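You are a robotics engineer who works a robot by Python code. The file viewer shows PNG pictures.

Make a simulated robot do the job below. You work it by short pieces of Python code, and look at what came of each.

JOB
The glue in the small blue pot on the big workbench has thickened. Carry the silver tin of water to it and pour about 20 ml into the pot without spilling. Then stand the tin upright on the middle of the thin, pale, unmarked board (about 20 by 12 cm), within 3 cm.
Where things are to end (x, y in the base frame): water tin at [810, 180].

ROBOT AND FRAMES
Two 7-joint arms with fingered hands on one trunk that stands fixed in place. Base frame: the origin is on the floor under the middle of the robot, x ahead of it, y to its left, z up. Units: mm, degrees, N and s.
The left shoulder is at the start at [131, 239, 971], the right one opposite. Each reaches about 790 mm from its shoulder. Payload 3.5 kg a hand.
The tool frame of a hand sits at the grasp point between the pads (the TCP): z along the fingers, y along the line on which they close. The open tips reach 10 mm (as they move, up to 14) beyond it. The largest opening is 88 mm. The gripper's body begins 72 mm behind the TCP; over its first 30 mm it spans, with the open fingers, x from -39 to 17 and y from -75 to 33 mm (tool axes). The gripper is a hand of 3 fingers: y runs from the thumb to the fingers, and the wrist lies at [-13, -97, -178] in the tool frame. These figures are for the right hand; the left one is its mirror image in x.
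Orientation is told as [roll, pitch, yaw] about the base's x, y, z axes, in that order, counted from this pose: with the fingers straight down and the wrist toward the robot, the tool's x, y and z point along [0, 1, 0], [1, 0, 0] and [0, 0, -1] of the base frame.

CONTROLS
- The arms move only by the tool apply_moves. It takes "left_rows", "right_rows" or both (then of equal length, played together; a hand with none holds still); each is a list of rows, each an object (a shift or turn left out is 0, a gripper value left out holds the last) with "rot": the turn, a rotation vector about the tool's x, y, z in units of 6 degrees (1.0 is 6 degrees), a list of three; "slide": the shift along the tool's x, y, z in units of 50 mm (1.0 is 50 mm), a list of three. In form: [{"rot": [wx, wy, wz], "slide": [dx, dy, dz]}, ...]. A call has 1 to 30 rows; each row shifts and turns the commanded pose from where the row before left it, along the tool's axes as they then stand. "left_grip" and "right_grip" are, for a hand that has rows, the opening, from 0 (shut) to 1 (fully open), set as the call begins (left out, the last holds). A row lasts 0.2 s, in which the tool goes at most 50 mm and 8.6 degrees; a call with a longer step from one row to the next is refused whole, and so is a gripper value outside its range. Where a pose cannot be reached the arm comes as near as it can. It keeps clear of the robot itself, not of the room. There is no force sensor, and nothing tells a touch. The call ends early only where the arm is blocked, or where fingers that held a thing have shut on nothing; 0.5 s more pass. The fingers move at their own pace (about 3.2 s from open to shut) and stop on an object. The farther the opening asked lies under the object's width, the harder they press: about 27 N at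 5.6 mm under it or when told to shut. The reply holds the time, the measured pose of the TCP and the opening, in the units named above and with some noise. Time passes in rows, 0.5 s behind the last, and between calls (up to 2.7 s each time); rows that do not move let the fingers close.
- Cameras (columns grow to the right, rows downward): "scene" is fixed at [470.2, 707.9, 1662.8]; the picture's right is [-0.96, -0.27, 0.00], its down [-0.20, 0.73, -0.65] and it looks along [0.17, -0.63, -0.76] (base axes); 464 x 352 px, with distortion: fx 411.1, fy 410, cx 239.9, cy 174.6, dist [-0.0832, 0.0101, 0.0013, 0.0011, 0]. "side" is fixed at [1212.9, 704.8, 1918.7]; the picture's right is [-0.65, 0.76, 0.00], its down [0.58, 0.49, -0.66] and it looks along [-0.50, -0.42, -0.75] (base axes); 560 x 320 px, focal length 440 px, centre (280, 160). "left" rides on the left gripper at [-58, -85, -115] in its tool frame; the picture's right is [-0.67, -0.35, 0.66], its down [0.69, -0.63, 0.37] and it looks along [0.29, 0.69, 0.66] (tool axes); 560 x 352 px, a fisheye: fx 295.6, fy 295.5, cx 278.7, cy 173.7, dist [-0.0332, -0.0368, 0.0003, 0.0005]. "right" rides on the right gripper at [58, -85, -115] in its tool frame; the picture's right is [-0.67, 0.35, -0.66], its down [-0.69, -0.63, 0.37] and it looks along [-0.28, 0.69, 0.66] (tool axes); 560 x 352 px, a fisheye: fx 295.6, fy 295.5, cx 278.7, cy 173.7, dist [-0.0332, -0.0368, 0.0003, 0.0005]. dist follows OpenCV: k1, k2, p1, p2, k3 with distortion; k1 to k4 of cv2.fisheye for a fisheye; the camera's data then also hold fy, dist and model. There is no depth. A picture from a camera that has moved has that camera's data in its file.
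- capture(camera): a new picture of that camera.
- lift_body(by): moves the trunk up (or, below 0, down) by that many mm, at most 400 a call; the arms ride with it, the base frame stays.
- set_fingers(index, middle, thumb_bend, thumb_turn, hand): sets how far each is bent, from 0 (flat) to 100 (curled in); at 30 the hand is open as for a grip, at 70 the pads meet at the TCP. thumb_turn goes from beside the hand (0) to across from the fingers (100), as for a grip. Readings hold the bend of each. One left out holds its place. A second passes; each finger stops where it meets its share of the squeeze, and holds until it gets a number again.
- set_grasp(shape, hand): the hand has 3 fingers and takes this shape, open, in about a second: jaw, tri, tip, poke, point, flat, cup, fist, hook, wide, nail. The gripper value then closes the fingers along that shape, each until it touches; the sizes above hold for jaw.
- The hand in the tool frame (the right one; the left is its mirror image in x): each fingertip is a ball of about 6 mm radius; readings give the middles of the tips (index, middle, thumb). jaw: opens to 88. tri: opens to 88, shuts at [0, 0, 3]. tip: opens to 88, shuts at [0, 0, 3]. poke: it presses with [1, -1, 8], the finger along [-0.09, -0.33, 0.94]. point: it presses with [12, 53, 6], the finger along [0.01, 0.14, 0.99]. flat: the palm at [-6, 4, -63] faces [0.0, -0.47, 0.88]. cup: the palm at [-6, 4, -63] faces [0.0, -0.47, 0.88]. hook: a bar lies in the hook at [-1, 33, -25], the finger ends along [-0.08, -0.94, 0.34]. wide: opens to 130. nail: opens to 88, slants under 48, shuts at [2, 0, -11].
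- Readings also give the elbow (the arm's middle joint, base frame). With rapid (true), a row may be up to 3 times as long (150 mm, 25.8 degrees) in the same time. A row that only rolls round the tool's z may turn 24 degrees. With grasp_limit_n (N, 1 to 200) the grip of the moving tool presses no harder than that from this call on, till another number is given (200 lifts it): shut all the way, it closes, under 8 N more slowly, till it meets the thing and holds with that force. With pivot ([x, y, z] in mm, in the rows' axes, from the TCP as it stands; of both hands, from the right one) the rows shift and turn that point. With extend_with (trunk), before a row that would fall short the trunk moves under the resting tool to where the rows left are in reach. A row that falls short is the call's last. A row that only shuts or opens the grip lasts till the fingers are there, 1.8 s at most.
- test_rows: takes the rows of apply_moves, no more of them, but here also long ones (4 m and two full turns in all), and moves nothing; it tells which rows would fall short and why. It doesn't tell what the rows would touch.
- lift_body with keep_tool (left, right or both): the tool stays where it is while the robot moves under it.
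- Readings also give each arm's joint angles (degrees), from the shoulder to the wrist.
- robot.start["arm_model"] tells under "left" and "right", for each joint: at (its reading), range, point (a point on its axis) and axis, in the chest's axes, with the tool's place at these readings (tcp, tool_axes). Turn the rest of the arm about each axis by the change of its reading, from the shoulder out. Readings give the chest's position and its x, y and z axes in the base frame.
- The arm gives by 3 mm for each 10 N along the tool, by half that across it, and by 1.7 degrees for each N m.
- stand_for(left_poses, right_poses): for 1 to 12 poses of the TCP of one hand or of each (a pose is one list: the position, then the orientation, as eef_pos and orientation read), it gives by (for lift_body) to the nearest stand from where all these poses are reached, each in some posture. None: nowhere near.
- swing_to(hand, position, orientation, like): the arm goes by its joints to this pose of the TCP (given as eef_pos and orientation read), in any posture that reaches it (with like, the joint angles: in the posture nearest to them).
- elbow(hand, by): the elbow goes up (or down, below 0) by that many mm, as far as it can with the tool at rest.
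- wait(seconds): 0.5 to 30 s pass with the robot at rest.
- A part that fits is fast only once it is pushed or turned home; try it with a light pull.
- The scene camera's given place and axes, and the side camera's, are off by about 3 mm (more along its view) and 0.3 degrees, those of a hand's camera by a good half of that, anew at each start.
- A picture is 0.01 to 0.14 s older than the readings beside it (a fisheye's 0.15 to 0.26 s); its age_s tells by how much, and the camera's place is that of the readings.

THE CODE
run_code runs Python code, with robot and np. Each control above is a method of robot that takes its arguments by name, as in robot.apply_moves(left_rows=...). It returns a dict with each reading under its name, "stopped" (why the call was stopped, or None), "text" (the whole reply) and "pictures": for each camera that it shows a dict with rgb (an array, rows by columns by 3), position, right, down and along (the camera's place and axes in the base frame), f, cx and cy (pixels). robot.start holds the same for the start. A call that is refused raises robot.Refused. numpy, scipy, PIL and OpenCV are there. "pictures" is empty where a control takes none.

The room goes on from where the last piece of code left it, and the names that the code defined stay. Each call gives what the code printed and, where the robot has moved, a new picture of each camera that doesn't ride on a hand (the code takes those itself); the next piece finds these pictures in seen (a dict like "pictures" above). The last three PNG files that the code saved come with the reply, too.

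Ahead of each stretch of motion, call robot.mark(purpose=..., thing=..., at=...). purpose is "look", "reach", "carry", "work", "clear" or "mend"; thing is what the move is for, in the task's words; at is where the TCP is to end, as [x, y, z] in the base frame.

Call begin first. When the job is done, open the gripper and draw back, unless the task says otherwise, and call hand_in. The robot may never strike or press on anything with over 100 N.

Request:
begin()

```text
The code runs in /workdir/runs/start0.
time: 0.0
left_eef_pos: [379.8, 310.5, 1156.2]
left_orientation: [0.0, 0.0, 0.0]
left_finger_gap: 87.8
left_shape: jaw
left_bend: [30.0, 30.0, 30.0, 97.0]
left_fingertips: [[-5.4, 49.4, 1.4], [8.5, 49.9, 3.4], [-0.2, -49.7, 1.1]]
left_joint angles: [46.1, 123.0, 34.9, 105.2, 164.3, -126.7, 86.3]
left_elbow: [140.4, 484.5, 1145.2]
right_eef_pos: [549.0, -69.0, 1174.2]
right_orientation: [0.0, 0.0, 0.0]
right_finger_gap: 87.5
right_shape: jaw
right_bend: [30.0, 30.0, 30.0, 97.0]
right_fingertips: [[4.3, 48.8, 1.6], [-9.5, 50.4, 2.9], [-0.1, -49.8, 0.4]]
right_joint angles: [160.7, 53.9, -90.2, 78.2, -112.7, 112.6, -159.6]
right_elbow: [318.7, -305.1, 1235.0]
trunk travel left (down, up): [-79.0, 375.0]
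chest position: [83.0, 1.5, 983.4]
chest axes: [[0.9314, -0.0002, -0.364], [-0.0002, 1.0, -0.001], [0.364, 0.001, 0.9314]]
at 0 s; pictures: scene, side
```

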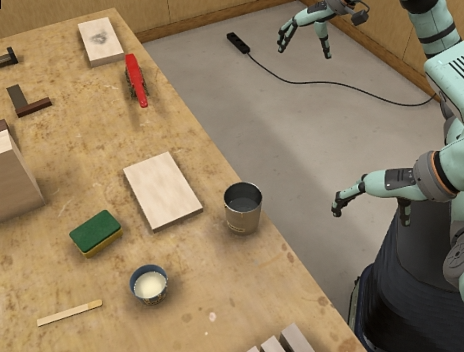

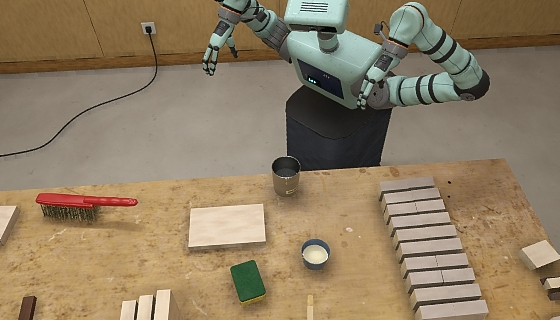

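```python
import cv2, json
from PIL import Image
s=robot.start
for k,v in s.items():
    if k not in('pictures','text'): print(k,v)
for n,p in s['pictures'].items():
    print(n,{k:v for k,v in p.items() if k!='rgb'})
def crop(p,x0,y0,x1,y1,k,name):
    im=Image.fromarray(p['rgb'][y0:y1,x0:x1]).resize(((x1-x0)*k,(y1-y0)*k),Image.BICUBIC); im.save(name)
crop(s['pictures']['scene'],110,140,290,320,6,'a.png')
crop(s['pictures']['side'],175,140,355,290,6,'b.png')
```

```text
stopped None
time 0.0
left_eef_pos [379.8, 310.5, 1156.2]
left_orientation [0.0, 0.0, 0.0]
left_finger_gap 87.8
left_shape jaw
left_bend [30.0, 30.0, 30.0, 97.0]
left_fingertips [[-5.4, 49.4, 1.4], [8.5, 49.9, 3.4], [-0.2, -49.7, 1.1]]
left_joint angles [46.1, 123.0, 34.9, 105.2, 164.3, -126.7, 86.3]
left_elbow [140.4, 484.5, 1145.2]
right_eef_pos [549.0, -69.0, 1174.2]
right_orientation [0.0, 0.0, 0.0]
right_finger_gap 87.5
right_shape jaw
right_bend [30.0, 30.0, 30.0, 97.0]
right_fingertips [[4.3, 48.8, 1.6], [-9.5, 50.4, 2.9], [-0.1, -49.8, 0.4]]
right_joint angles [160.7, 53.9, -90.2, 78.2, -112.7, 112.6, -159.6]
right_elbow [318.7, -305.1, 1235.0]
trunk travel left (down, up) [-79.0, 375.0]
chest position [83.0, 1.5, 983.4]
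chest axes [[0.9314, -0.0002, -0.364], [-0.0002, 1.0, -0.001], [0.364, 0.001, 0.9314]]
arm_model {'left': {'at': [46.15, 123.01, 34.87, 105.21, 164.28, -126.74, 86.29], 'range': [[-66.0, 170.0], [-23.0, 147.0], [-147.0, 147.0], [2.0, 144.0], [-164.0, 164.0], [-164.0, 164.0], [-172.0, 172.0]], 'point': [[35.8, 172.1, 0.3], [50.1, 237.6, 6.3], [32.1, 315.6, 48.2], [-4.9, 484.9, 171.7], [10.5, 446.3, 258.2], [52.2, 320.3, 400.3], [99.1, 320.3, 371.6]], 'axis': [[0.0015, -0.9551, -0.2964], [0.6901, -0.2135, 0.6915], [0.1987, -0.8629, -0.4647], [0.9655, 0.2538, -0.0585], [-0.2146, 0.6481, -0.7307], [-0.8775, -0.0559, -0.4763], [-0.8531, -0.0004, 0.5217]], 'slides': [False, False, False, False, False, False, False], 'tcp': [207.7, 307.7, 270.4], 'tool_axes': [[-0.0001, 1.0, 0.0006], [0.9301, -0.0001, 0.3674], [0.3674, 0.0006, -0.9301]]}, 'right': {'at': [160.7, 53.94, -90.19, 78.19, -112.65, 112.62, -159.56], 'range': [[-66.0, 170.0], [-23.0, 147.0], [-147.0, 147.0], [2.0, 144.0], [-164.0, 164.0], [-164.0, 164.0], [-172.0, 172.0]], 'point': [[35.9, -174.0, 0.0], [42.4, -229.9, 36.9], [66.0, -261.5, 118.2], [126.8, -308.1, 316.7], [155.8, -246.6, 384.4], [204.1, -83.2, 477.9], [251.0, -83.1, 449.2]], 'axis': [[-0.0008, -0.9556, 0.2947], [0.9451, -0.097, -0.3121], [0.2614, -0.349, 0.9], [-0.9444, 0.1001, 0.3131], [0.2487, 0.8406, 0.4812], [0.2675, 0.8125, -0.5181], [0.8525, 0.0016, -0.5228]], 'slides': [False, False, False, False, False, False, False], 'tcp': [359.4, -70.1, 347.9], 'tool_axes': [[-0.0009, 1.0, 0.0016], [0.9305, 0.0003, 0.3662], [0.3662, 0.0018, -0.9305]]}}
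scene {'position': array([ 470.2,  707.9, 1662.8]), 'right': array([-0.9637, -0.267 ,  0.    ]), 'down': array([-0.2025,  0.7307, -0.6519]), 'along': array([ 0.1741, -0.6283, -0.7583]), 'f': 411.1, 'cx': 239.9, 'cy': 174.6, 'fy': 410.0, 'dist': array([-0.0832,  0.0101,  0.0013,  0.0011,  0.    ]), 'model': 'radial', 'age_s': 0.063}
right {'position': array([ 463.3,  -10.7, 1288. ]), 'right': array([ 0.3482, -0.6704,  0.6551]), 'down': array([-0.6306, -0.6847, -0.3654]), 'along': array([ 0.6935, -0.2859, -0.6612]), 'f': 295.6, 'cx': 278.7, 'cy': 173.7, 'fy': 295.5, 'dist': array([-0.0332, -0.0368,  0.0003,  0.0005]), 'model': 'fisheye', 'age_s': 0.196}
left {'position': array([ 293.9,  251.3, 1271.7]), 'right': array([-0.3482, -0.6717, -0.6539]), 'down': array([-0.6296,  0.6844, -0.3677]), 'along': array([ 0.6945,  0.2837, -0.6612]), 'f': 295.6, 'cx': 278.7, 'cy': 173.7, 'fy': 295.5, 'dist': array([-0.0332, -0.0368,  0.0003,  0.0005]), 'model': 'fisheye', 'age_s': 0.231}
side {'position': array([1212.9,  704.8, 1918.7]), 'right': array([-0.6454,  0.7639,  0.    ]), 'down': array([ 0.5763,  0.4869, -0.6563]), 'along': array([-0.5014, -0.4236, -0.7545]), 'f': 439.6, 'cx': 280.0, 'cy': 160.0, 'age_s': 0.083}
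at 0 s; pictures: a.png, b.png
```

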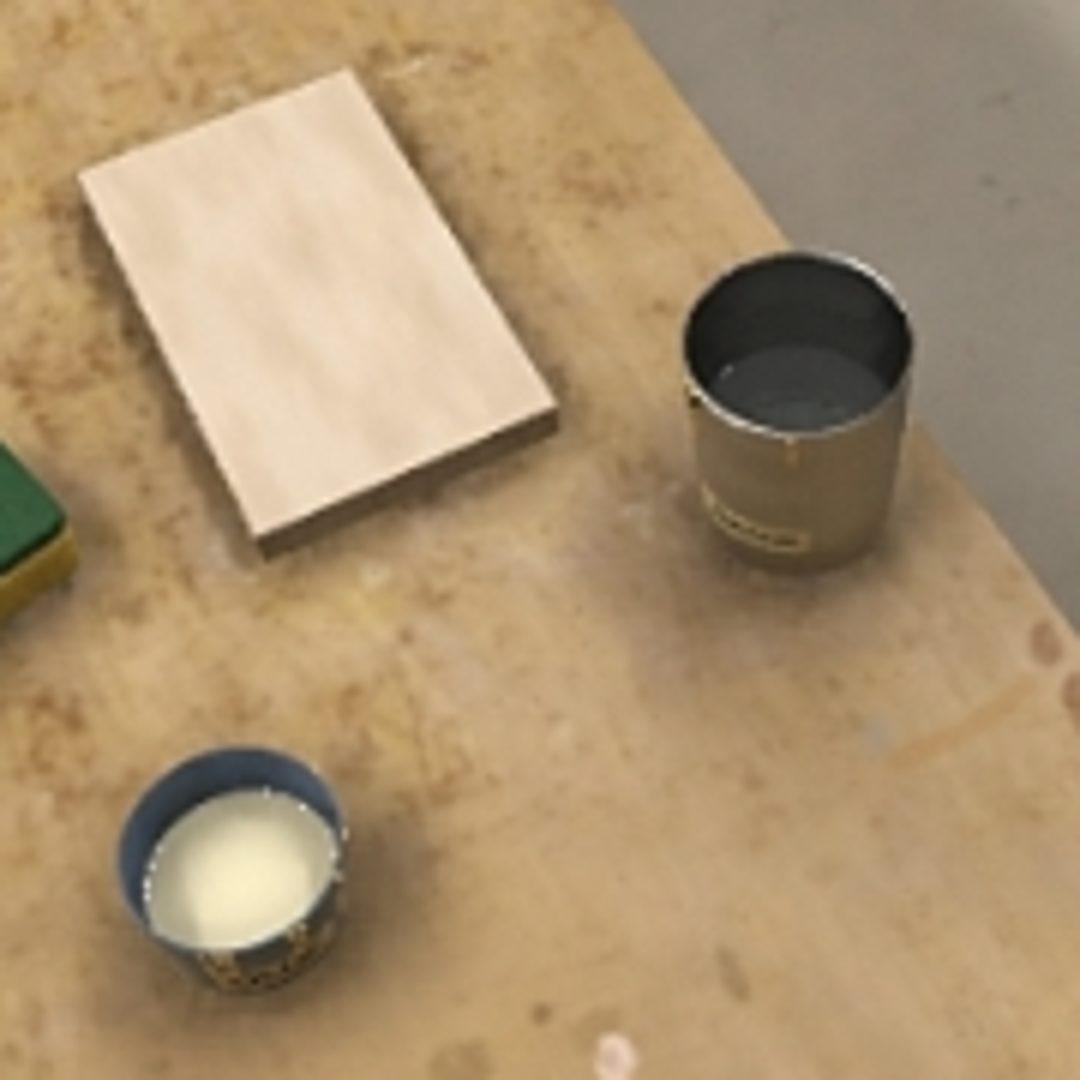

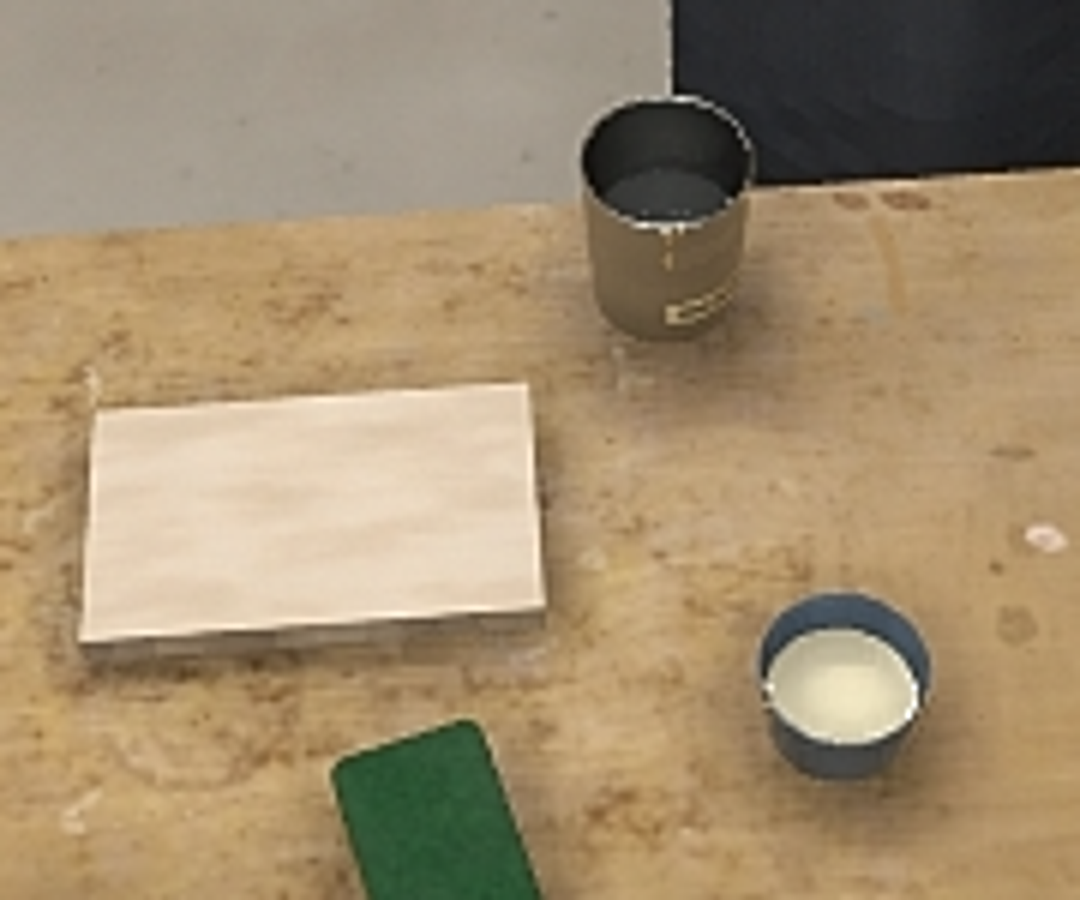

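```python
from scipy.optimize import least_squares
from scipy.spatial.transform import Rotation as Rot
def Rc(p): return np.array([p['right'],p['down'],p['along']],float)
def Kof(p): return np.array([[p['f'],0,p['cx']],[0,p.get('fy',p['f']),p['cy']],[0,0,1.]])
def proj(p,X):
    X=np.atleast_2d(X).astype(float); c=(X-p['position'])@Rc(p).T
    m=p.get('model')
    if m=='fisheye':
        r=np.hypot(c[:,0],c[:,1]); th=np.arctan2(r,c[:,2]); k=p['dist']
        td=th*(1+k[0]*th**2+k[1]*th**4+k[2]*th**6+k[3]*th**8)
        x=c[:,0]/r*td; y=c[:,1]/r*td
        return np.c_[x*p['f']+p['cx'],y*p['fy']+p['cy']]
    d=np.array(p['dist'],float) if m=='radial' else np.zeros(5)
    return cv2.projectPoints(c.reshape(-1,1,3),np.zeros(3),np.zeros(3),Kof(p),d)[0].reshape(-1,2)
def ray(p,uv):
    uv=np.array(uv,float).reshape(-1,1,2); m=p.get('model')
    if m=='fisheye': n=cv2.fisheye.undistortPoints(uv,Kof(p),np.array(p['dist'],float))
    else: n=cv2.undistortPoints(uv,Kof(p),np.array(p['dist'],float) if m=='radial' else np.zeros(5))
    n=n.reshape(-1,2); d=np.c_[n,np.ones(len(n))]@Rc(p); return d/np.linalg.norm(d,axis=1)[:,None]
def tri(obs):
    A=np.zeros((3,3));b=np.zeros(3)
    for p,uv in obs:
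        d=ray(p,uv)[0];M=np.eye(3)-np.outer(d,d);A+=M;b+=M@p['position']
    X=np.linalg.solve(A,b); return X,[np.round(proj(p,X)[0]-uv,2) for p,uv in obs]
def onz(p,uv,z):
    d=ray(p,uv); return p['position']+d*((z-p['position'][2])/d[:,2])[:,None]
def avg(cam,n=8):
    ps=[robot.capture(camera=cam)['pictures'][cam] for i in range(n)]
    p=dict(ps[-1]); p['rgb']=np.mean([q['rgb'].astype(float) for q in ps],0).round().astype(np.uint8); return p
P0=avg('scene');S0=avg('side');L0=avg('left',3);R0=avg('right',3)
A=lambda x,y:np.array([110+x/6-.5,140+y/6-.5]); B=lambda x,y:np.array([175+x/6-.5,140+y/6-.5])
cs=[]
for a,b in [((349,68),(96,411)),((78,177),(80,642)),((257,538),(544,605)),((559,404),(527,382)),((798,343),(667,163)),((233,848),(844,667)),((615,1055),(1045,538)),((541,1012),(996,567)),((1046,642),(850,200)),((266,560),(544,627))]:
    X,e=tri([(P0,A(*a)),(S0,B(*b))]);print(X.round(1),e);cs.append(X)
print(np.mean(cs[:4],0))
Image.fromarray(np.vstack([L0['rgb'],R0['rgb']])).resize((1120,1408),Image.BICUBIC).save('c.png')
Image.fromarray(P0['rgb']).resize((1392,1056),Image.BICUBIC).save('a.png')
Image.fromarray(S0['rgb']).resize((1680,960),Image.BICUBIC).save('b.png')
```

```text
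[839.1  63.7 915.6] [array([-0.36,  0.77]), array([-0.36, -0.71])]
[924.7 147.6 912.8] [array([-0.26,  0.55]), array([-0.29, -0.54])]
[782.9 290.1 914.8] [array([-0.17,  0.35]), array([-0.19, -0.31])]
[697.7 203.7 912.9] [array([-0.32,  0.69]), array([-0.31, -0.55])]
[603.5 209.4 990.3] [array([-0.35,  0.76]), array([-0.3 , -0.56])]
[734.  414.7 937.9] [array([-0.25,  0.54]), array([-0.3 , -0.39])]
[602.8 431.8 896.5] [array([-0.34,  0.81]), array([-0.41, -0.5 ])]
[630.  424.3 897. ] [array([-0.24,  0.55]), array([-0.29, -0.36])]
[501.4 245.2 896. ] [array([-0.26,  0.57]), array([-0.24, -0.4 ])]
[783.3 289.2 897.1] [array([-0.34,  0.73]), array([-0.38, -0.59])]
[811.11606115 176.27525148 914.03523227]
at 0 s; pictures: c.png, a.png, b.png
```

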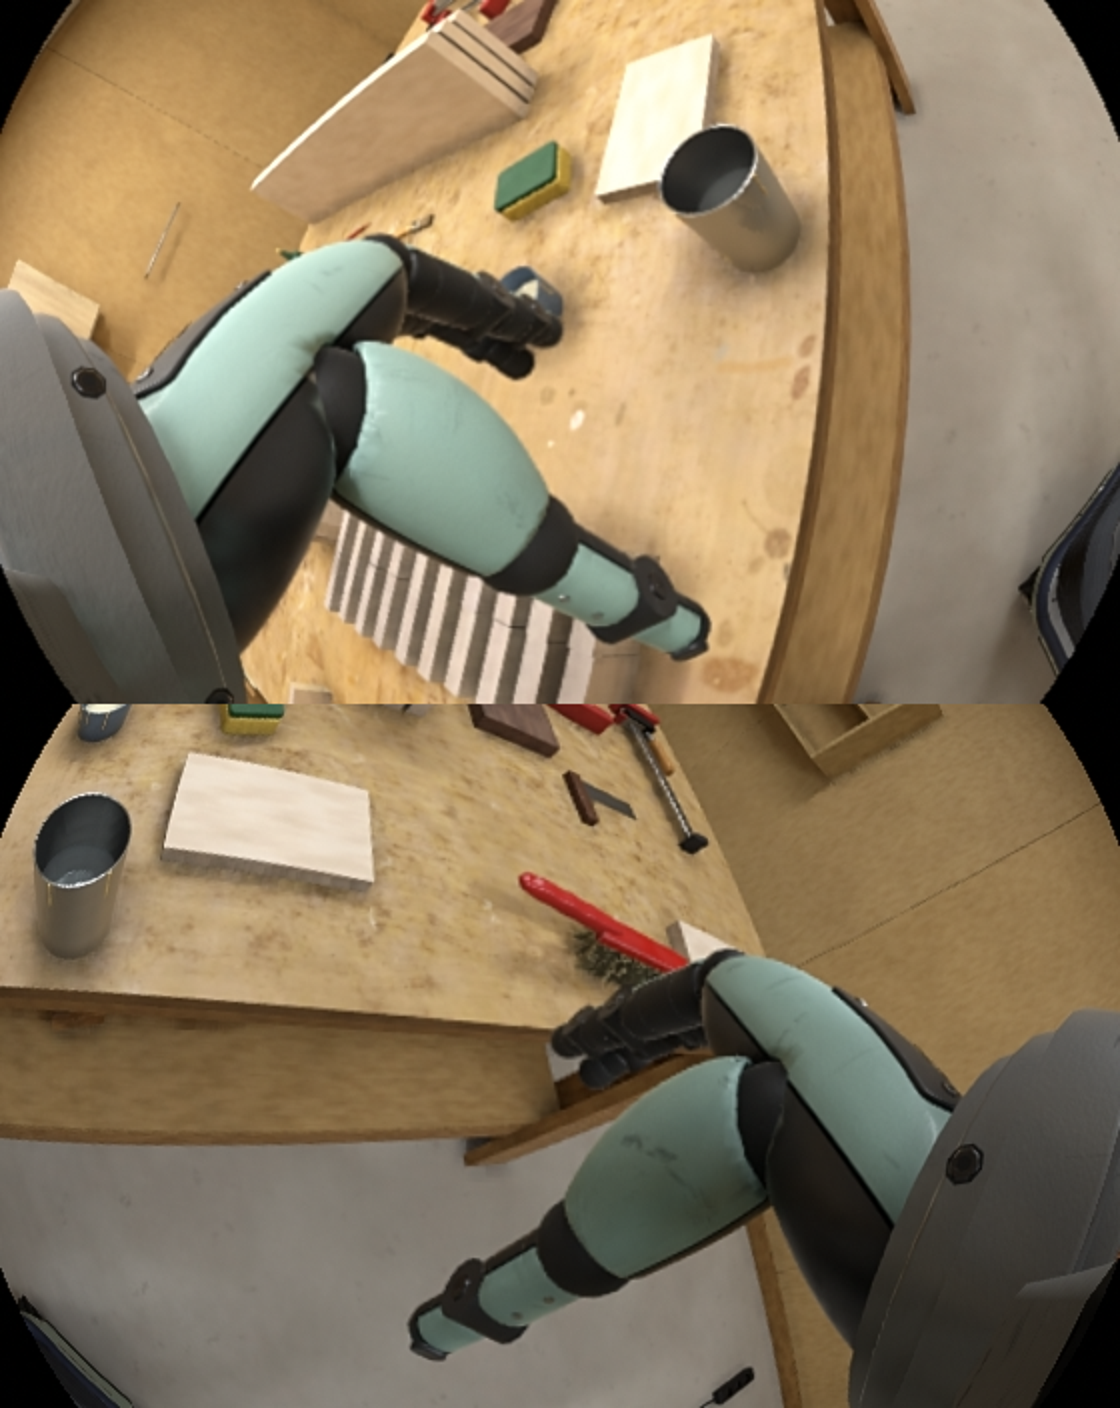

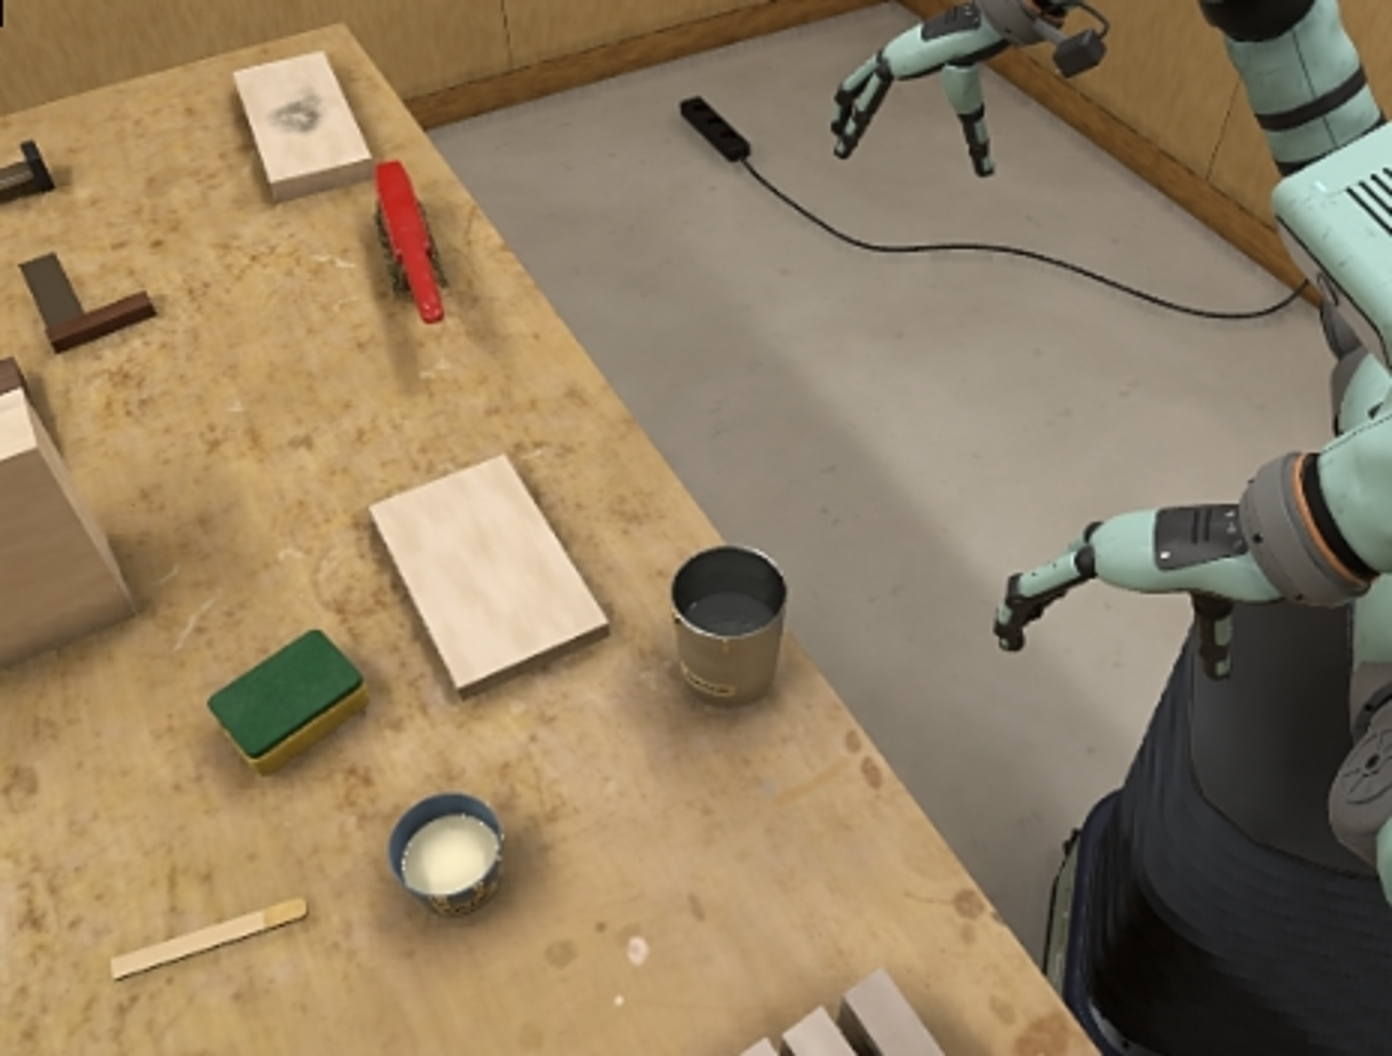

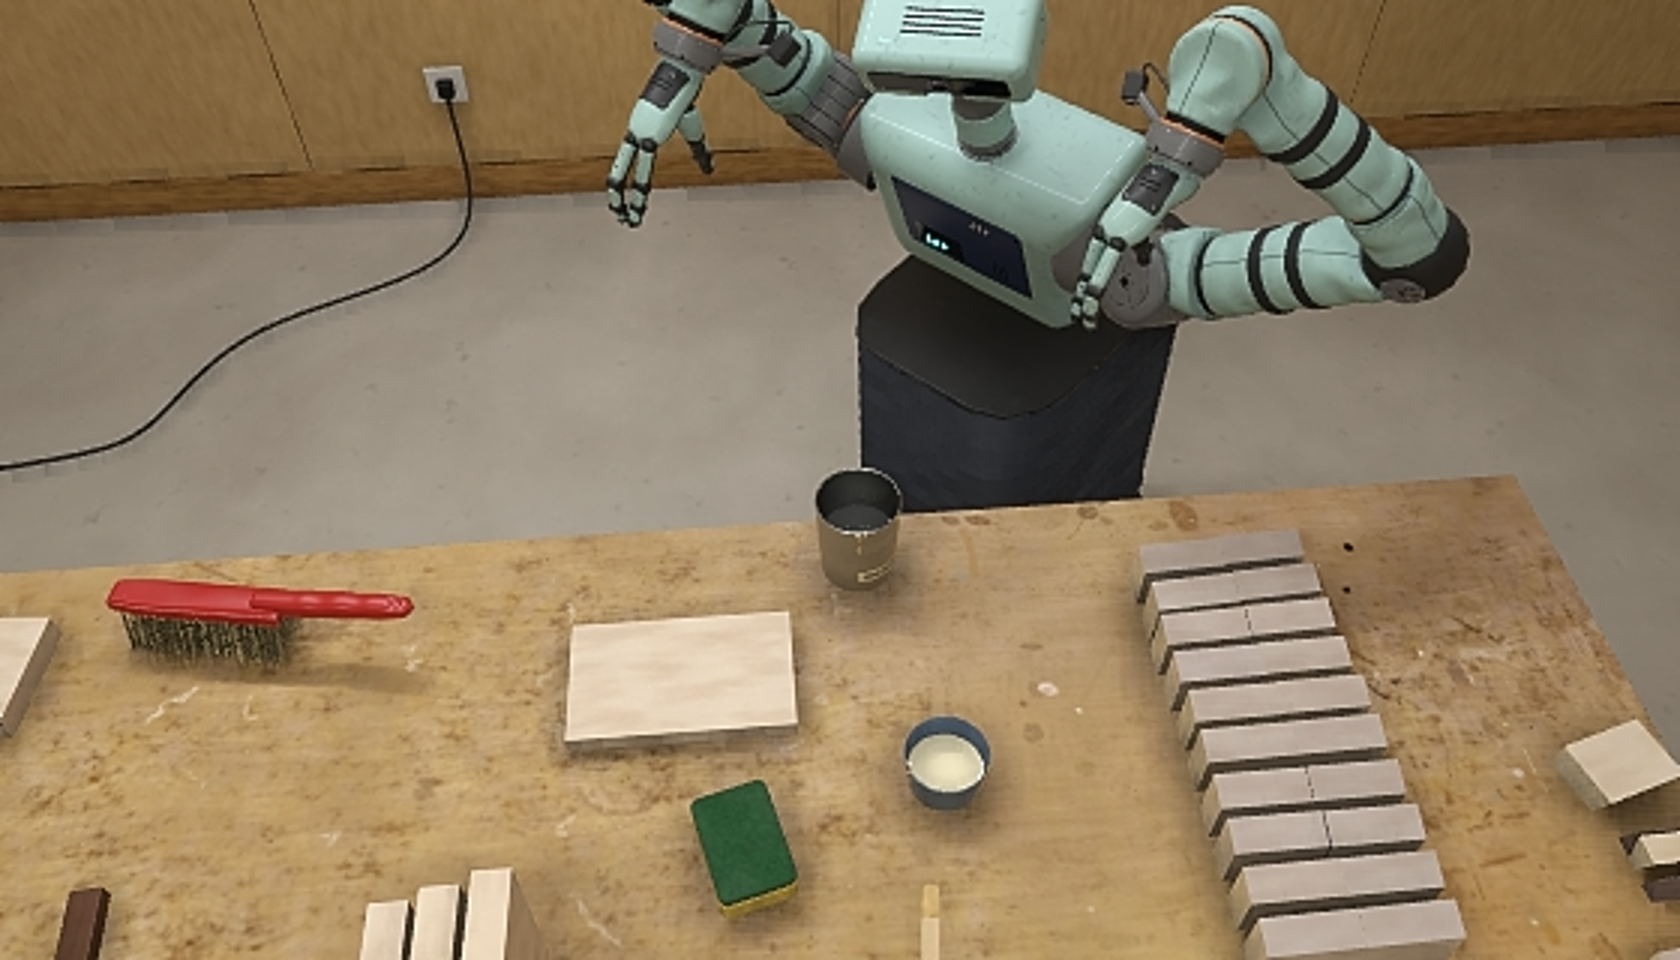

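```python
P0=avg('scene',16);S0=avg('side',16);L0=avg('left',12);R0=avg('right',12)
def zoom(p,cx,cy,h,k,g=1.0,curves=(),pts=()):
    x0=int(round(cx-h));y0=int(round(cy-h))
    M=np.array([[k,0,-k*x0+(k-1)/2],[0,k,-k*y0+(k-1)/2]],float)
    im=cv2.warpAffine(p['rgb'],M,(2*h*k,2*h*k),flags=cv2.INTER_CUBIC)
    im=(255*(im/255.)**g).astype(np.uint8)
    for X,col in curves:
        uv=proj(p,X)@M[:,:2].T+M[:,2]
        for u in uv: cv2.circle(im,(int(round(u[0])),int(round(u[1]))),1,col,-1)
    return im,(x0,y0,k)
T=np.array([603.5,209.4,950])
ims=[]
for p,h,k in((P0,35,10),(S0,25,14),(L0,50,7),(R0,50,7)):
    im,o=zoom(p,*proj(p,T)[0],h,k,0.6);print(o);ims.append(im)
Image.fromarray(np.vstack([np.hstack(ims[:2]),np.hstack(ims[2:])])).save('a.png')
T=np.array([734,414,920])
ims=[]
for p,h,k in((P0,25,14),(S0,25,14),(L0,25,14),(R0,25,14)):
    im,o=zoom(p,*proj(p,T)[0],h,k,0.7);print(o);ims.append(im)
Image.fromarray(np.vstack([np.hstack(ims[:2]),np.hstack(ims[2:])])).save('b.png')
```

```text
(207, 174, 10)
(260, 150, 14)
(317, 53, 7)
(-14, 36, 7)
(125, 260, 14)
(289, 229, 14)
(237, 130, 14)
(26, -24, 14)
at 0 s; pictures: a.png, b.png
```

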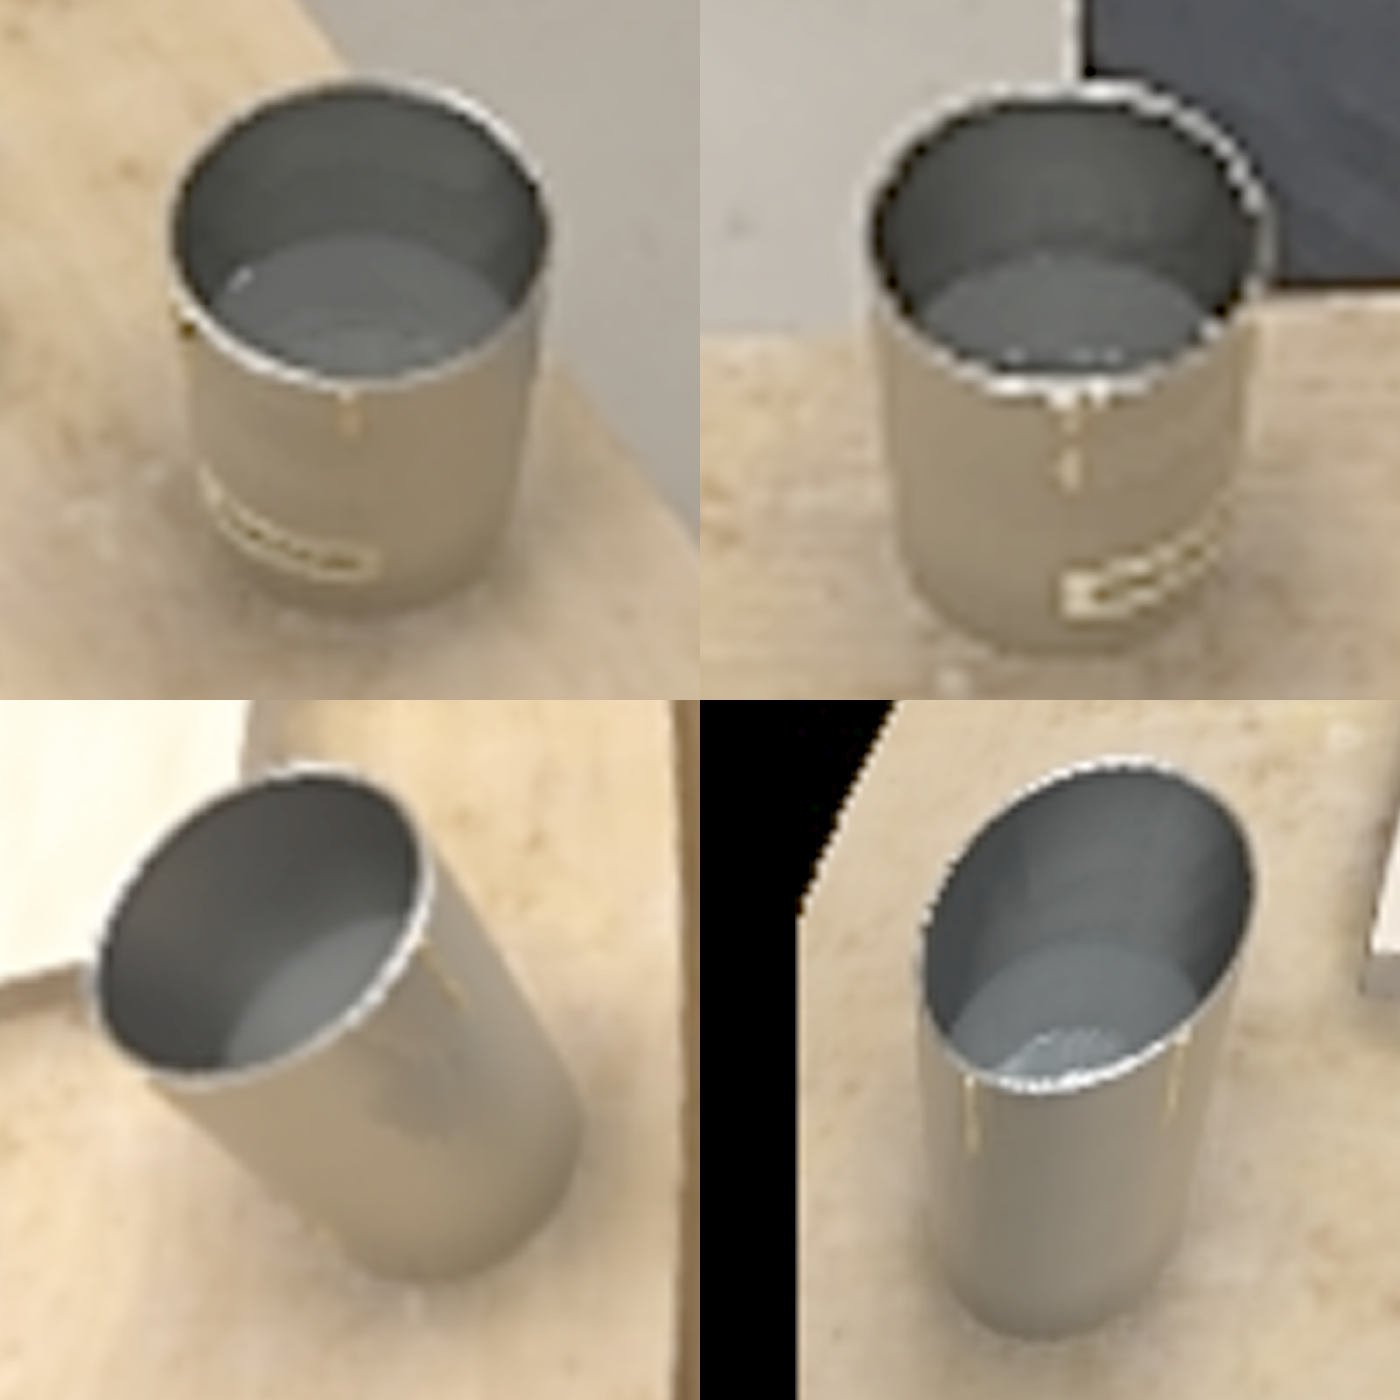

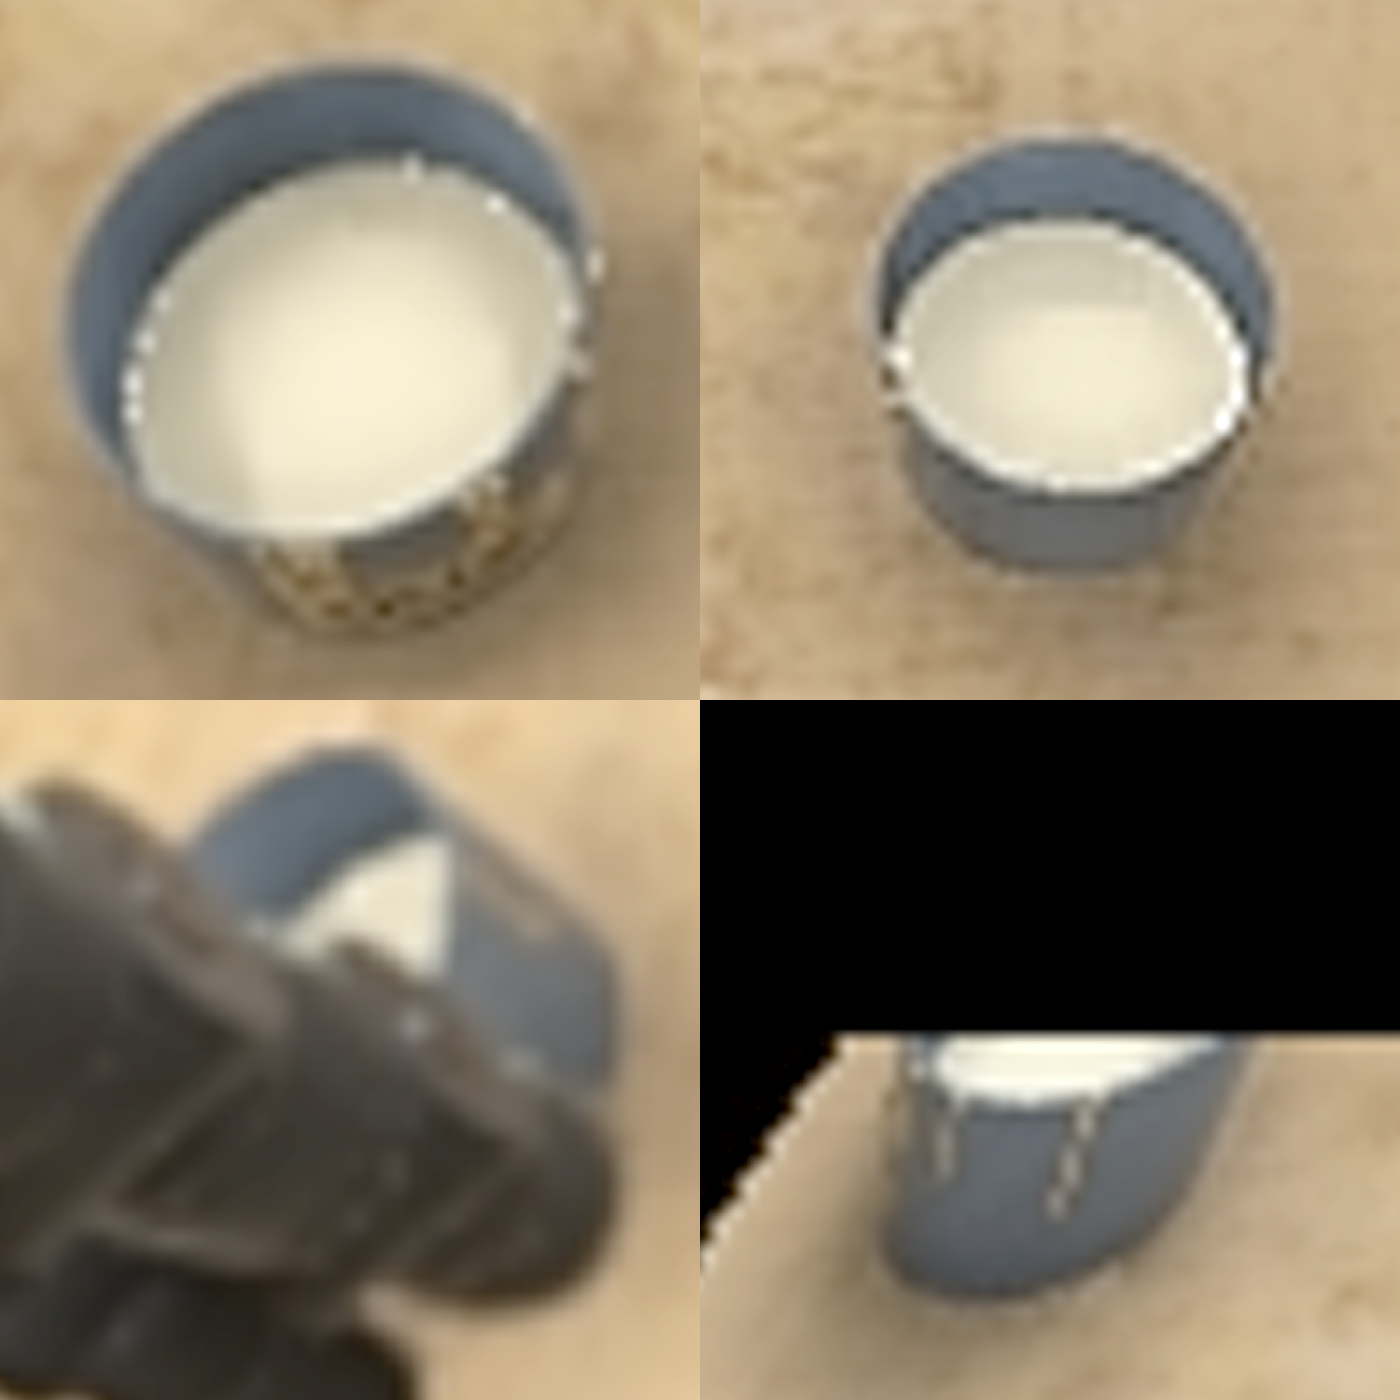

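```python
def unz(pts,o,off=(0,0)):
    x0,y0,k=o; return (np.array(pts,float)-off-(k-1)/2)/k+[x0,y0]
cams={'P':P0,'S':S0,'L':L0,'R':R0}
oT={'P':((207,174,10),(0,0)),'S':((260,150,14),(700,0)),'L':((317,53,7),(0,700)),'R':((-14,36,7),(700,700))}
oP={'P':((125,260,14),(0,0)),'S':((289,229,14),(700,0)),'L':((237,130,14),(0,700)),'R':((26,-24,14),(700,700))}
circ={
'rim':(oT,{'P':[(362,78),(440,93),(500,130),(553,230),(525,312),(450,368),(370,385),(300,378),(230,346),(185,300),(168,235),(200,150),(270,98)],
 'S':[(1070,90),(1150,102),(1225,152),(1270,240),(1213,335),(1130,383),(1060,388),(1000,384),(920,342),(866,240),(895,160),(980,106)],
 'L':[(310,766),(380,790),(426,870),(410,940),(370,998),(290,1056),(200,1081),(130,1060),(93,985),(120,900),(180,828),(240,785)],
 'R':[(1130,759),(1200,780),(1256,870),(1235,960),(1170,1045),(1070,1083),(1020,1086),(950,1050),(920,970),(945,885),(1000,815),(1060,775)]}),
'bot':(oT,{'P':[(215,535),(260,590),(340,618),(420,607),(480,570),(508,520)],'S':[(905,570),(960,630),(1060,660),(1150,640),(1210,590)],'L':[(583,1140),(560,1205),(500,1262),(430,1284),(360,1265)],'R':[(945,1290),(985,1328),(1040,1340),(1110,1320),(1160,1270)]}),
'wat':(oT,{'P':[(225,292),(280,248),(360,233),(440,250),(505,300)],'S':[(922,312),(980,266),(1060,250),(1140,266),(1205,310)],'L':[(226,1055),(255,995),(310,945),(380,918)],'R':[(955,1020),(1000,970),(1080,940),(1150,953),(1195,1000)]}),
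'prim':(oP,{'P':[(350,62),(470,88),(560,170),(594,280),(565,395),(490,478),(400,528),(300,545),(200,528),(110,460),(62,330),(110,185),(220,90)],
 'S':[(1075,135),(1190,168),(1260,240),(1278,310),(1245,412),(1160,478),(1075,494),(985,476),(905,412),(873,310),(900,225),(970,160)],'L':[(190,840),(260,775),(340,742),(410,772),(450,860),(447,950)],'R':[(925,1065),(1020,1108),(1130,1088),(1210,1050)]}),
'pbot':(oP,{'P':[(270,620),(370,642),(470,615),(550,545)],'S':[(925,510),(990,560),(1065,573),(1150,552),(1200,510)],'L':[(615,980),(618,1040),(603,1090)],'R':[(888,1245),(930,1290),(1000,1300),(1100,1265),(1160,1215)]}),
'glue':(oP,{'P':[(124,400),(155,295),(240,202),(350,158),(440,162),(520,210),(575,305)],'S':[(892,350),(940,268),(1010,228),(1075,220),(1150,235),(1215,290),(1247,360)],'L':[(290,930),(350,872),(430,836)]})}
# board corners
bc=[{'P':A(349,68),'S':B(96,411),'L':(713/2-.5,34/2-.5),'R':(374/2-.5,(882-704)/2-.5)},
    {'P':A(78,177),'S':B(80,642),'L':(626/2-.5,65/2-.5),'R':(370/2-.5,(791-704)/2-.5)},
    {'P':A(257,538),'S':B(544,605),'L':(596/2-.5,195/2-.5),'R':(188/2-.5,(753-704)/2-.5)},
    {'P':A(559,404),'S':B(527,382),'R':(164/2-.5,(848-704)/2-.5)}]
tp=[{'P':A(615,1055),'S':B(1045,538),'L':(577/2-.5,420/2-.5)},{'P':A(541,1012),'S':B(996,567)},{'P':A(1046,642),'S':B(850,200),'L':(807/2-.5,345/2-.5)},{'P':(619/3-.5,1001/3-.5),'S':(1079/3-.5,710/3-.5),'L':(551/2-.5,443/2-.5)},{'P':(872/3-.5,772/3-.5),'S':(978/3-.5,521/3-.5),'L':(801/2-.5,382/2-.5)}]
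def adj(p,d):
    q=dict(p);Q=Rot.from_rotvec(np.radians(d[3:6])).as_matrix()
    q['position']=p['position']+d[:3]
    for k in('right','down','along'):q[k]=Q@p[k]
    return q
def unpack(x):
    cm={n:adj(cams[n],x[6*i:6*i+6]) for i,n in enumerate('PSLR')};return cm,x[24:]
def res(x):
    cm,y=unpack(x);r=[]
    for i,sg in enumerate([1,1,.6,.6]): r+=list(x[6*i:6*i+3]/(2.5*sg))+list(x[6*i+3:6*i+6]/(.22*sg))
    zt,tx,ty,th,tr,tb,tw,px,py,ph,pr,pb,pw,zb=y[:14]
    C={'rim':(tx,ty,zt+th,tr),'bot':(tx,ty,zt,tb),'wat':(tx,ty,zt+tw,tb+(tr+.7-tb)*tw/th-1.4),'prim':(px,py,zt+ph,pr),'pbot':(px,py,zt,pb),'glue':(px,py,zt+pw,pb+(pr-pb)*pw/ph-1.2)}
    for n,(o,d) in circ.items():
        cx,cy,z,rr=C[n]
        for c,pts in d.items():
            X=onz(cm[c],unz(pts,*o[c]),z);r+=list((np.hypot(X[:,0]-cx,X[:,1]-cy)-rr)/1.0)
    for i,d in enumerate(bc+tp):
        X=np.r_[y[14+2*i:16+2*i],zb if i<4 else zt]
        for c,uv in d.items(): r+=list((proj(cm[c],X)[0]-uv)/.4)
    return np.array(r)
x0=np.r_[np.zeros(24),897,603,209,94,37,35,45,734,414,42,35,28,25,914,np.concatenate([onz(P0,d['P'],900)[0][:2] for d in bc+tp])]
sol=least_squares(res,x0);cm,y=unpack(sol.x);camd=sol.x[:24].reshape(4,6)
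sd=np.sqrt(np.diag(np.linalg.inv(sol.jac.T@sol.jac)))
print(camd.round(2),np.std(sol.fun))
for n,v,e in zip('zt,tx,ty,th,tr,tb,tw,px,py,ph,pr,pb,pw,zb'.split(','),y,sd[24:]):print(n,round(v,1),round(e,2))
bcs=y[14:22].reshape(4,2);print(bcs,bcs.mean(0),np.linalg.norm(bcs-np.roll(bcs,1,0),axis=1))
for nm,uv,z in [('edge',[(0,573),(1515,475)],897),('blocks',[(1140,546),(1297,531),(1260,925),(1462,930)],930),('sponge',[(692,800),(762,780),(797,880),(722,905)],927),('stick',[(931,885)],899)]:
    print(nm,onz(cm['S'],np.array(uv)/3-.5,z).round())
print(tri([(cm['P'],np.array((881,969))/3-.5),(cm['S'],np.array((1140,546))/3-.5)]))
print(tri([(cm['P'],np.array((24,390))/3-.5),(cm['S'],np.array((368,903))/3-.5)]))
print(tri([(cm['P'],np.array((38,448))/3-.5),(cm['S'],np.array((512,869))/3-.5)]))
```

```text
[[ 1.58 -2.06 -2.84  0.01 -0.1   0.09]
 [ 1.12 -0.25  0.32 -0.13 -0.04  0.04]
 [ 0.18  1.67 -0.99  0.09  0.1  -0.  ]
 [-1.15 -0.84  1.89 -0.02 -0.13  0.11]] 0.6494884253937792
zt 897.7 1.75
tx 606.2 1.16
ty 208.0 1.13
th 94.1 0.56
tr 39.1 0.17
tb 34.4 0.32
tw 46.2 0.68
px 736.8 1.29
py 413.9 1.21
ph 41.3 0.53
pr 36.2 0.19
pb 30.3 0.36
pw 19.9 0.71
zb 914.8 1.76
[[841.50618713  62.02503175]
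 [927.59367596 147.11040643]
 [785.06390949 288.19518282]
 [700.20077001 203.14487601]] [813.59113564 175.11887425] [199.70486061 121.03956674 200.54836937 120.14702298]
edge [[1152. -421.  897.]
 [  81.  653.  897.]]
blocks [[436. 416. 930.]
 [323. 522. 930.]
 [695. 684. 930.]
 [599. 804. 930.]]
sponge [[901. 275. 927.]
 [850. 307. 927.]
 [897. 387. 927.]
 [950. 356. 927.]]
stick [[821. 464. 899.]]
(array([455.13360308, 423.99763273, 953.72773552]), [array([ 0.11, -0.35]), array([0.14, 0.14])])
(array([1138.88610693,  219.82683097, 1061.49946289]), [array([ 0.03, -0.04]), array([ 0.03, -0.  ])])
(array([1064.53184747,  287.33287022, 1086.47285535]), [array([-0.1,  0.2]), array([-0.12, -0.24])])
at 0 s; pictures: none, as the robot has not moved
```

```python
zt,tx,ty,th,tr,tb,tw,px,py,ph,pr,pb,pw,zb=y[:14]
Rz0=np.array([[0,1,0],[1,0,0],[0,0,-1.]]).T
def o2R(o): return Rot.from_euler('xyz',o,degrees=True).as_matrix()@Rz0
def R2o(R): return Rot.from_matrix(R@Rz0.T).as_euler('xyz',degrees=True)
def rv(a,deg): a=np.array(a,float);return Rot.from_rotvec(a/np.linalg.norm(a)*np.radians(deg)).as_matrix()
def side(head,pitch):
    h=np.radians(head);p=np.radians(pitch)
    z=np.array([np.cos(h)*np.cos(p),np.sin(h)*np.cos(p),-np.sin(p)]);yy=np.array([-np.sin(h),np.cos(h),0]);return np.c_[np.cross(yy,z),yy,z]
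am=s['arm_model']['left']
def fk(q,st=s):
    Rm=np.eye(3);t=np.zeros(3);pts=[];axs=[]
    for i in range(7):
        a=np.array(am['axis'][i]);p=np.array(am['point'][i]);pts.append(Rm@p+t);axs.append(Rm@a)
        Q=rv(a,q[i]-am['at'][i]);t=t+Rm@(p-Q@p);Rm=Rm@Q
    C=np.array(st['chest axes']).T;c=np.array(st['chest position'])
    return C@(Rm@np.array(am['tcp'])+t)+c,C@Rm@np.array(am['tool_axes']).T,np.array(pts)@C.T+c,np.array(axs)@C.T
q0=np.array(s['left_joint angles']);f=fk(q0);print(f[0],R2o(f[1]));print(((f[2]-f[0])@f[1]).round(),(f[3]@f[1]).round(2))
def rows_of(poses,p0,R0_):
    rows=[];p=np.array(p0,float);R=R0_
    for pn,Rn in poses:
        rows.append({'slide':list(map(float,R.T@(pn-p)/50)),'rot':list(map(float,np.degrees(Rot.from_matrix(R.T@Rn).as_rotvec())/6))});p=pn;R=Rn
    return rows
p0=np.array(s['left_eef_pos']);Ra=o2R(s['left_orientation'])
Rg=side(-45,20);pg=np.array([tx,ty,zt+55])
r=robot.test_rows(left_rows=rows_of([(pg-90*Rg[:,2],Rg),(pg,Rg)],p0,Ra));print(r)
```

```text
[ 374.86241361  309.25354462 1159.25929184] [-0.09009268 -0.17637694 -0.00551877]
[[-135. -259.  188.]
 [ -70. -244.  188.]
 [   8. -245.  142.]
 [ 177. -234.   14.]
 [ 139. -188.  -61.]
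 [  13.  -97. -178.]
 [  13.  -64. -134.]] [[-0.95 -0.11  0.28]
 [-0.21  0.9  -0.39]
 [-0.86  0.01  0.51]
 [ 0.25  0.88  0.41]
 [ 0.65 -0.47  0.6 ]
 [-0.06 -0.99  0.12]
 [ 0.   -0.6  -0.8 ]]
{'stopped': None, 'text': 'every row is in reach\nleft fingertips at the last pose, as now bent (base frame): [[641.0, 239.0, 959.0], [639.0, 242.0, 946.0], [569.0, 170.0, 955.0]]', 'every row is in reach': '', 'left fingertips at the last pose, as now bent (base frame)': [[641.0, 239.0, 959.0], [639.0, 242.0, 946.0], [569.0, 170.0, 955.0]], 'pictures': {}}
at 0 s; pictures: scene, side
```

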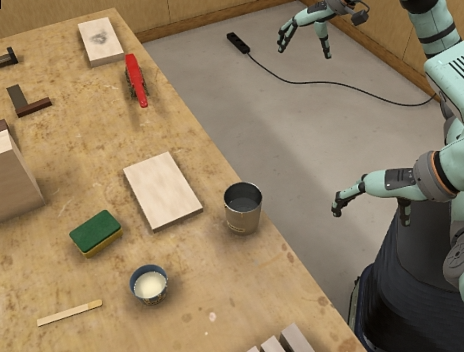

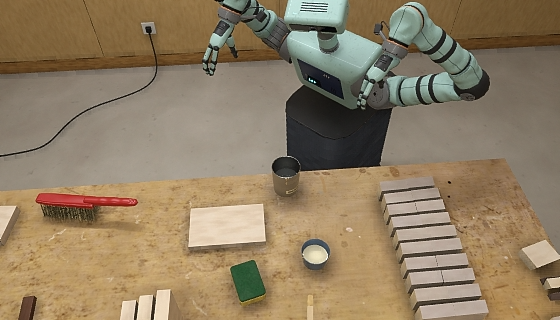

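```python
lim=np.array(am['range'])
def ikstep(q,p,R,st=s,it=30):
    q=q.copy()
    for _ in range(it):
        x,Rr,pts,axs=fk(q,st)
        e=np.r_[(p-x)/300,Rot.from_matrix(R@Rr.T).as_rotvec()]
        if np.linalg.norm(e)<1e-4:break
        J=np.vstack([np.cross(axs,x-pts).T/300,axs.T]);w=np.ones(7)
        for k in range(3):
            dq=np.degrees(w*(J.T@np.linalg.solve((J*w)@J.T+1e-4*np.eye(6),e)))
            bad=((q+dq>lim[:,1])|(q+dq<lim[:,0]))&(w>0)
            if not bad.any():break
            w[bad]=0
        q=np.clip(q+dq,lim[:,0],lim[:,1])
    return q,np.linalg.norm(e)
def lerp(pa,Ra_,pb_,Rb,n):
    w=Rot.from_matrix(Rb@Ra_.T).as_rotvec()
    return [(pa+(pb_-pa)*t,Rot.from_rotvec(w*t).as_matrix()@Ra_) for t in np.arange(1,n+1)/n]
def sim(q,poses,st=s,every=5):
    for i,(p,R) in enumerate(poses):
        q,e=ikstep(q,p,R,st)
        if (i+1)%every==0: f=fk(q,st);print(q.round(),round(e,3),'E',f[2][3].round(),'W',f[2][5].round())
    return q
for hd in(-60,-45,-30,-15):
    print(hd);Rg=side(hd,20)
    q=sim(q0,lerp(p0,Ra,pg-90*Rg[:,2],Rg,20)+lerp(pg-90*Rg[:,2],Rg,pg,Rg,10),every=10)
wr=np.array([13,-97,-178.])
for W in [(650,239,1000),(700,239,1000),(715,239,1000),(730,239,1000),(750,239,1000),(700,239,1150),(700,239,1250),(680,239,1250),(650,239,1300),(650,239,1400),(600,239,1400),(600,239,1500),(500,239,1500),(500,239,1600),(500,239,1700)]:
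    R=side(-37,0);p=np.array(W)-R@wr
    print(W,robot.stand_for(left_poses=[list(map(float,np.r_[p,R2o(R)]))])['text'])
```

```text
-60
[  42.   90.   34.  121.  129. -105.  105.] 0.0 E [211. 530. 993.] W [ 338.  377. 1200.]
[ 37.  52.  26. 129.  85. -85. 113.] 0.0 E [243. 465. 803.] W [ 394.  381. 1032.]
[ 46.  43.   9. 127.  67. -84. 117.] 0.0 E [287. 419. 783.] W [ 437.  308. 1002.]
-45
[  43.   91.   35.  128.  125. -109.  118.] 0.0 E [210. 530. 997.] W [ 315.  350. 1195.]
[ 37.  57.  19. 141.  69. -96. 142.] 0.0 E [241. 479. 822.] W [ 357.  321. 1032.]
[ 49.  48.  -2. 133.  52. -95. 143.] 0.0 E [296. 432. 805.] W [ 416.  261. 1002.]
-30
[  44.   95.   34.  133.  122. -112.  130.] 0.0 E [ 204.  529. 1019.] W [ 297.  318. 1190.]
[  50.   53.    6.  143.   66. -123.  163.] 0.099 E [297. 448. 826.] W [ 363.  267. 1040.]
[  55.   40.   -9.  135.   44. -119.  159.] 0.0 E [326. 388. 792.] W [ 409.  210. 1002.]
-15
[  45.  104.   31.  137.  120. -110.  141.] 0.0 E [ 188.  523. 1059.] W [ 285.  284. 1185.]
[  42.   61.   -3.  144.   45. -110.  171.] 0.299 E [262. 478. 839.] W [367. 260. 993.]
[  56.    9.   -4.  132.   10. -124.  139.] 0.0 E [327. 235. 739.] W [ 415.  159. 1002.]
(650, 239, 1000) by: 0.0
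(700, 239, 1000) by: None
(715, 239, 1000) by: None
(730, 239, 1000) by: None
(750, 239, 1000) by: None
(700, 239, 1150) by: None
(700, 239, 1250) by: None
(680, 239, 1250) by: None
(650, 239, 1300) by: None
(650, 239, 1400) by: None
(600, 239, 1400) by: None
(600, 239, 1500) by: None
(500, 239, 1500) by: 300.0
(500, 239, 1600) by: 300.0
(500, 239, 1700) by: None
at 0 s; pictures: scene, side
```

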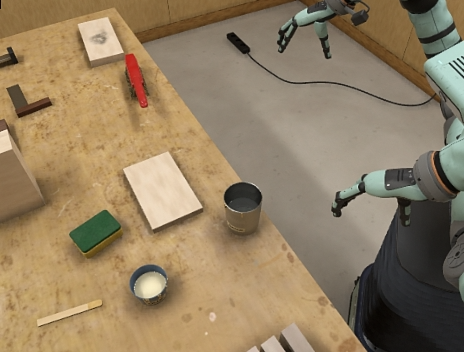

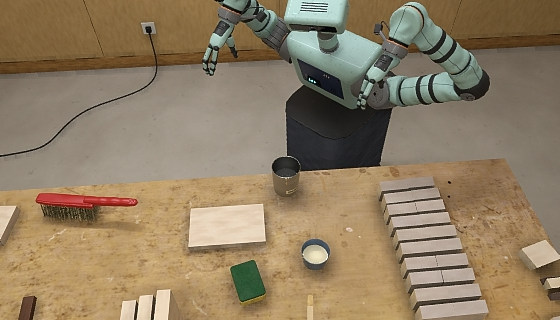

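```python
import time
def sf(W,pitch=0):
    R=side(-37,pitch);p=np.array(W)-R@wr
    return robot.stand_for(left_poses=[list(map(float,np.r_[p,R2o(R)]))]).get('by')
t=time.time()
for z in(970,1150,1250,1350,1450):
    lo,hi=480,720;last=None
    for i in range(6):
        m=(lo+hi)/2;b=sf((m,239,z))
        if b is None or b=='None':hi=m
        else: lo=m;last=b
    print(z,lo,last,time.time()-t)
```

```text
970 690.0 0.0 0.698300838470459
1150 660.0 0.0 1.35605788230896
1250 622.5 100.0 2.030264377593994
1350 588.75 200.0 2.7134552001953125
1450 570.0 300.0 3.3714115619659424
at 0 s; pictures: scene, side
```

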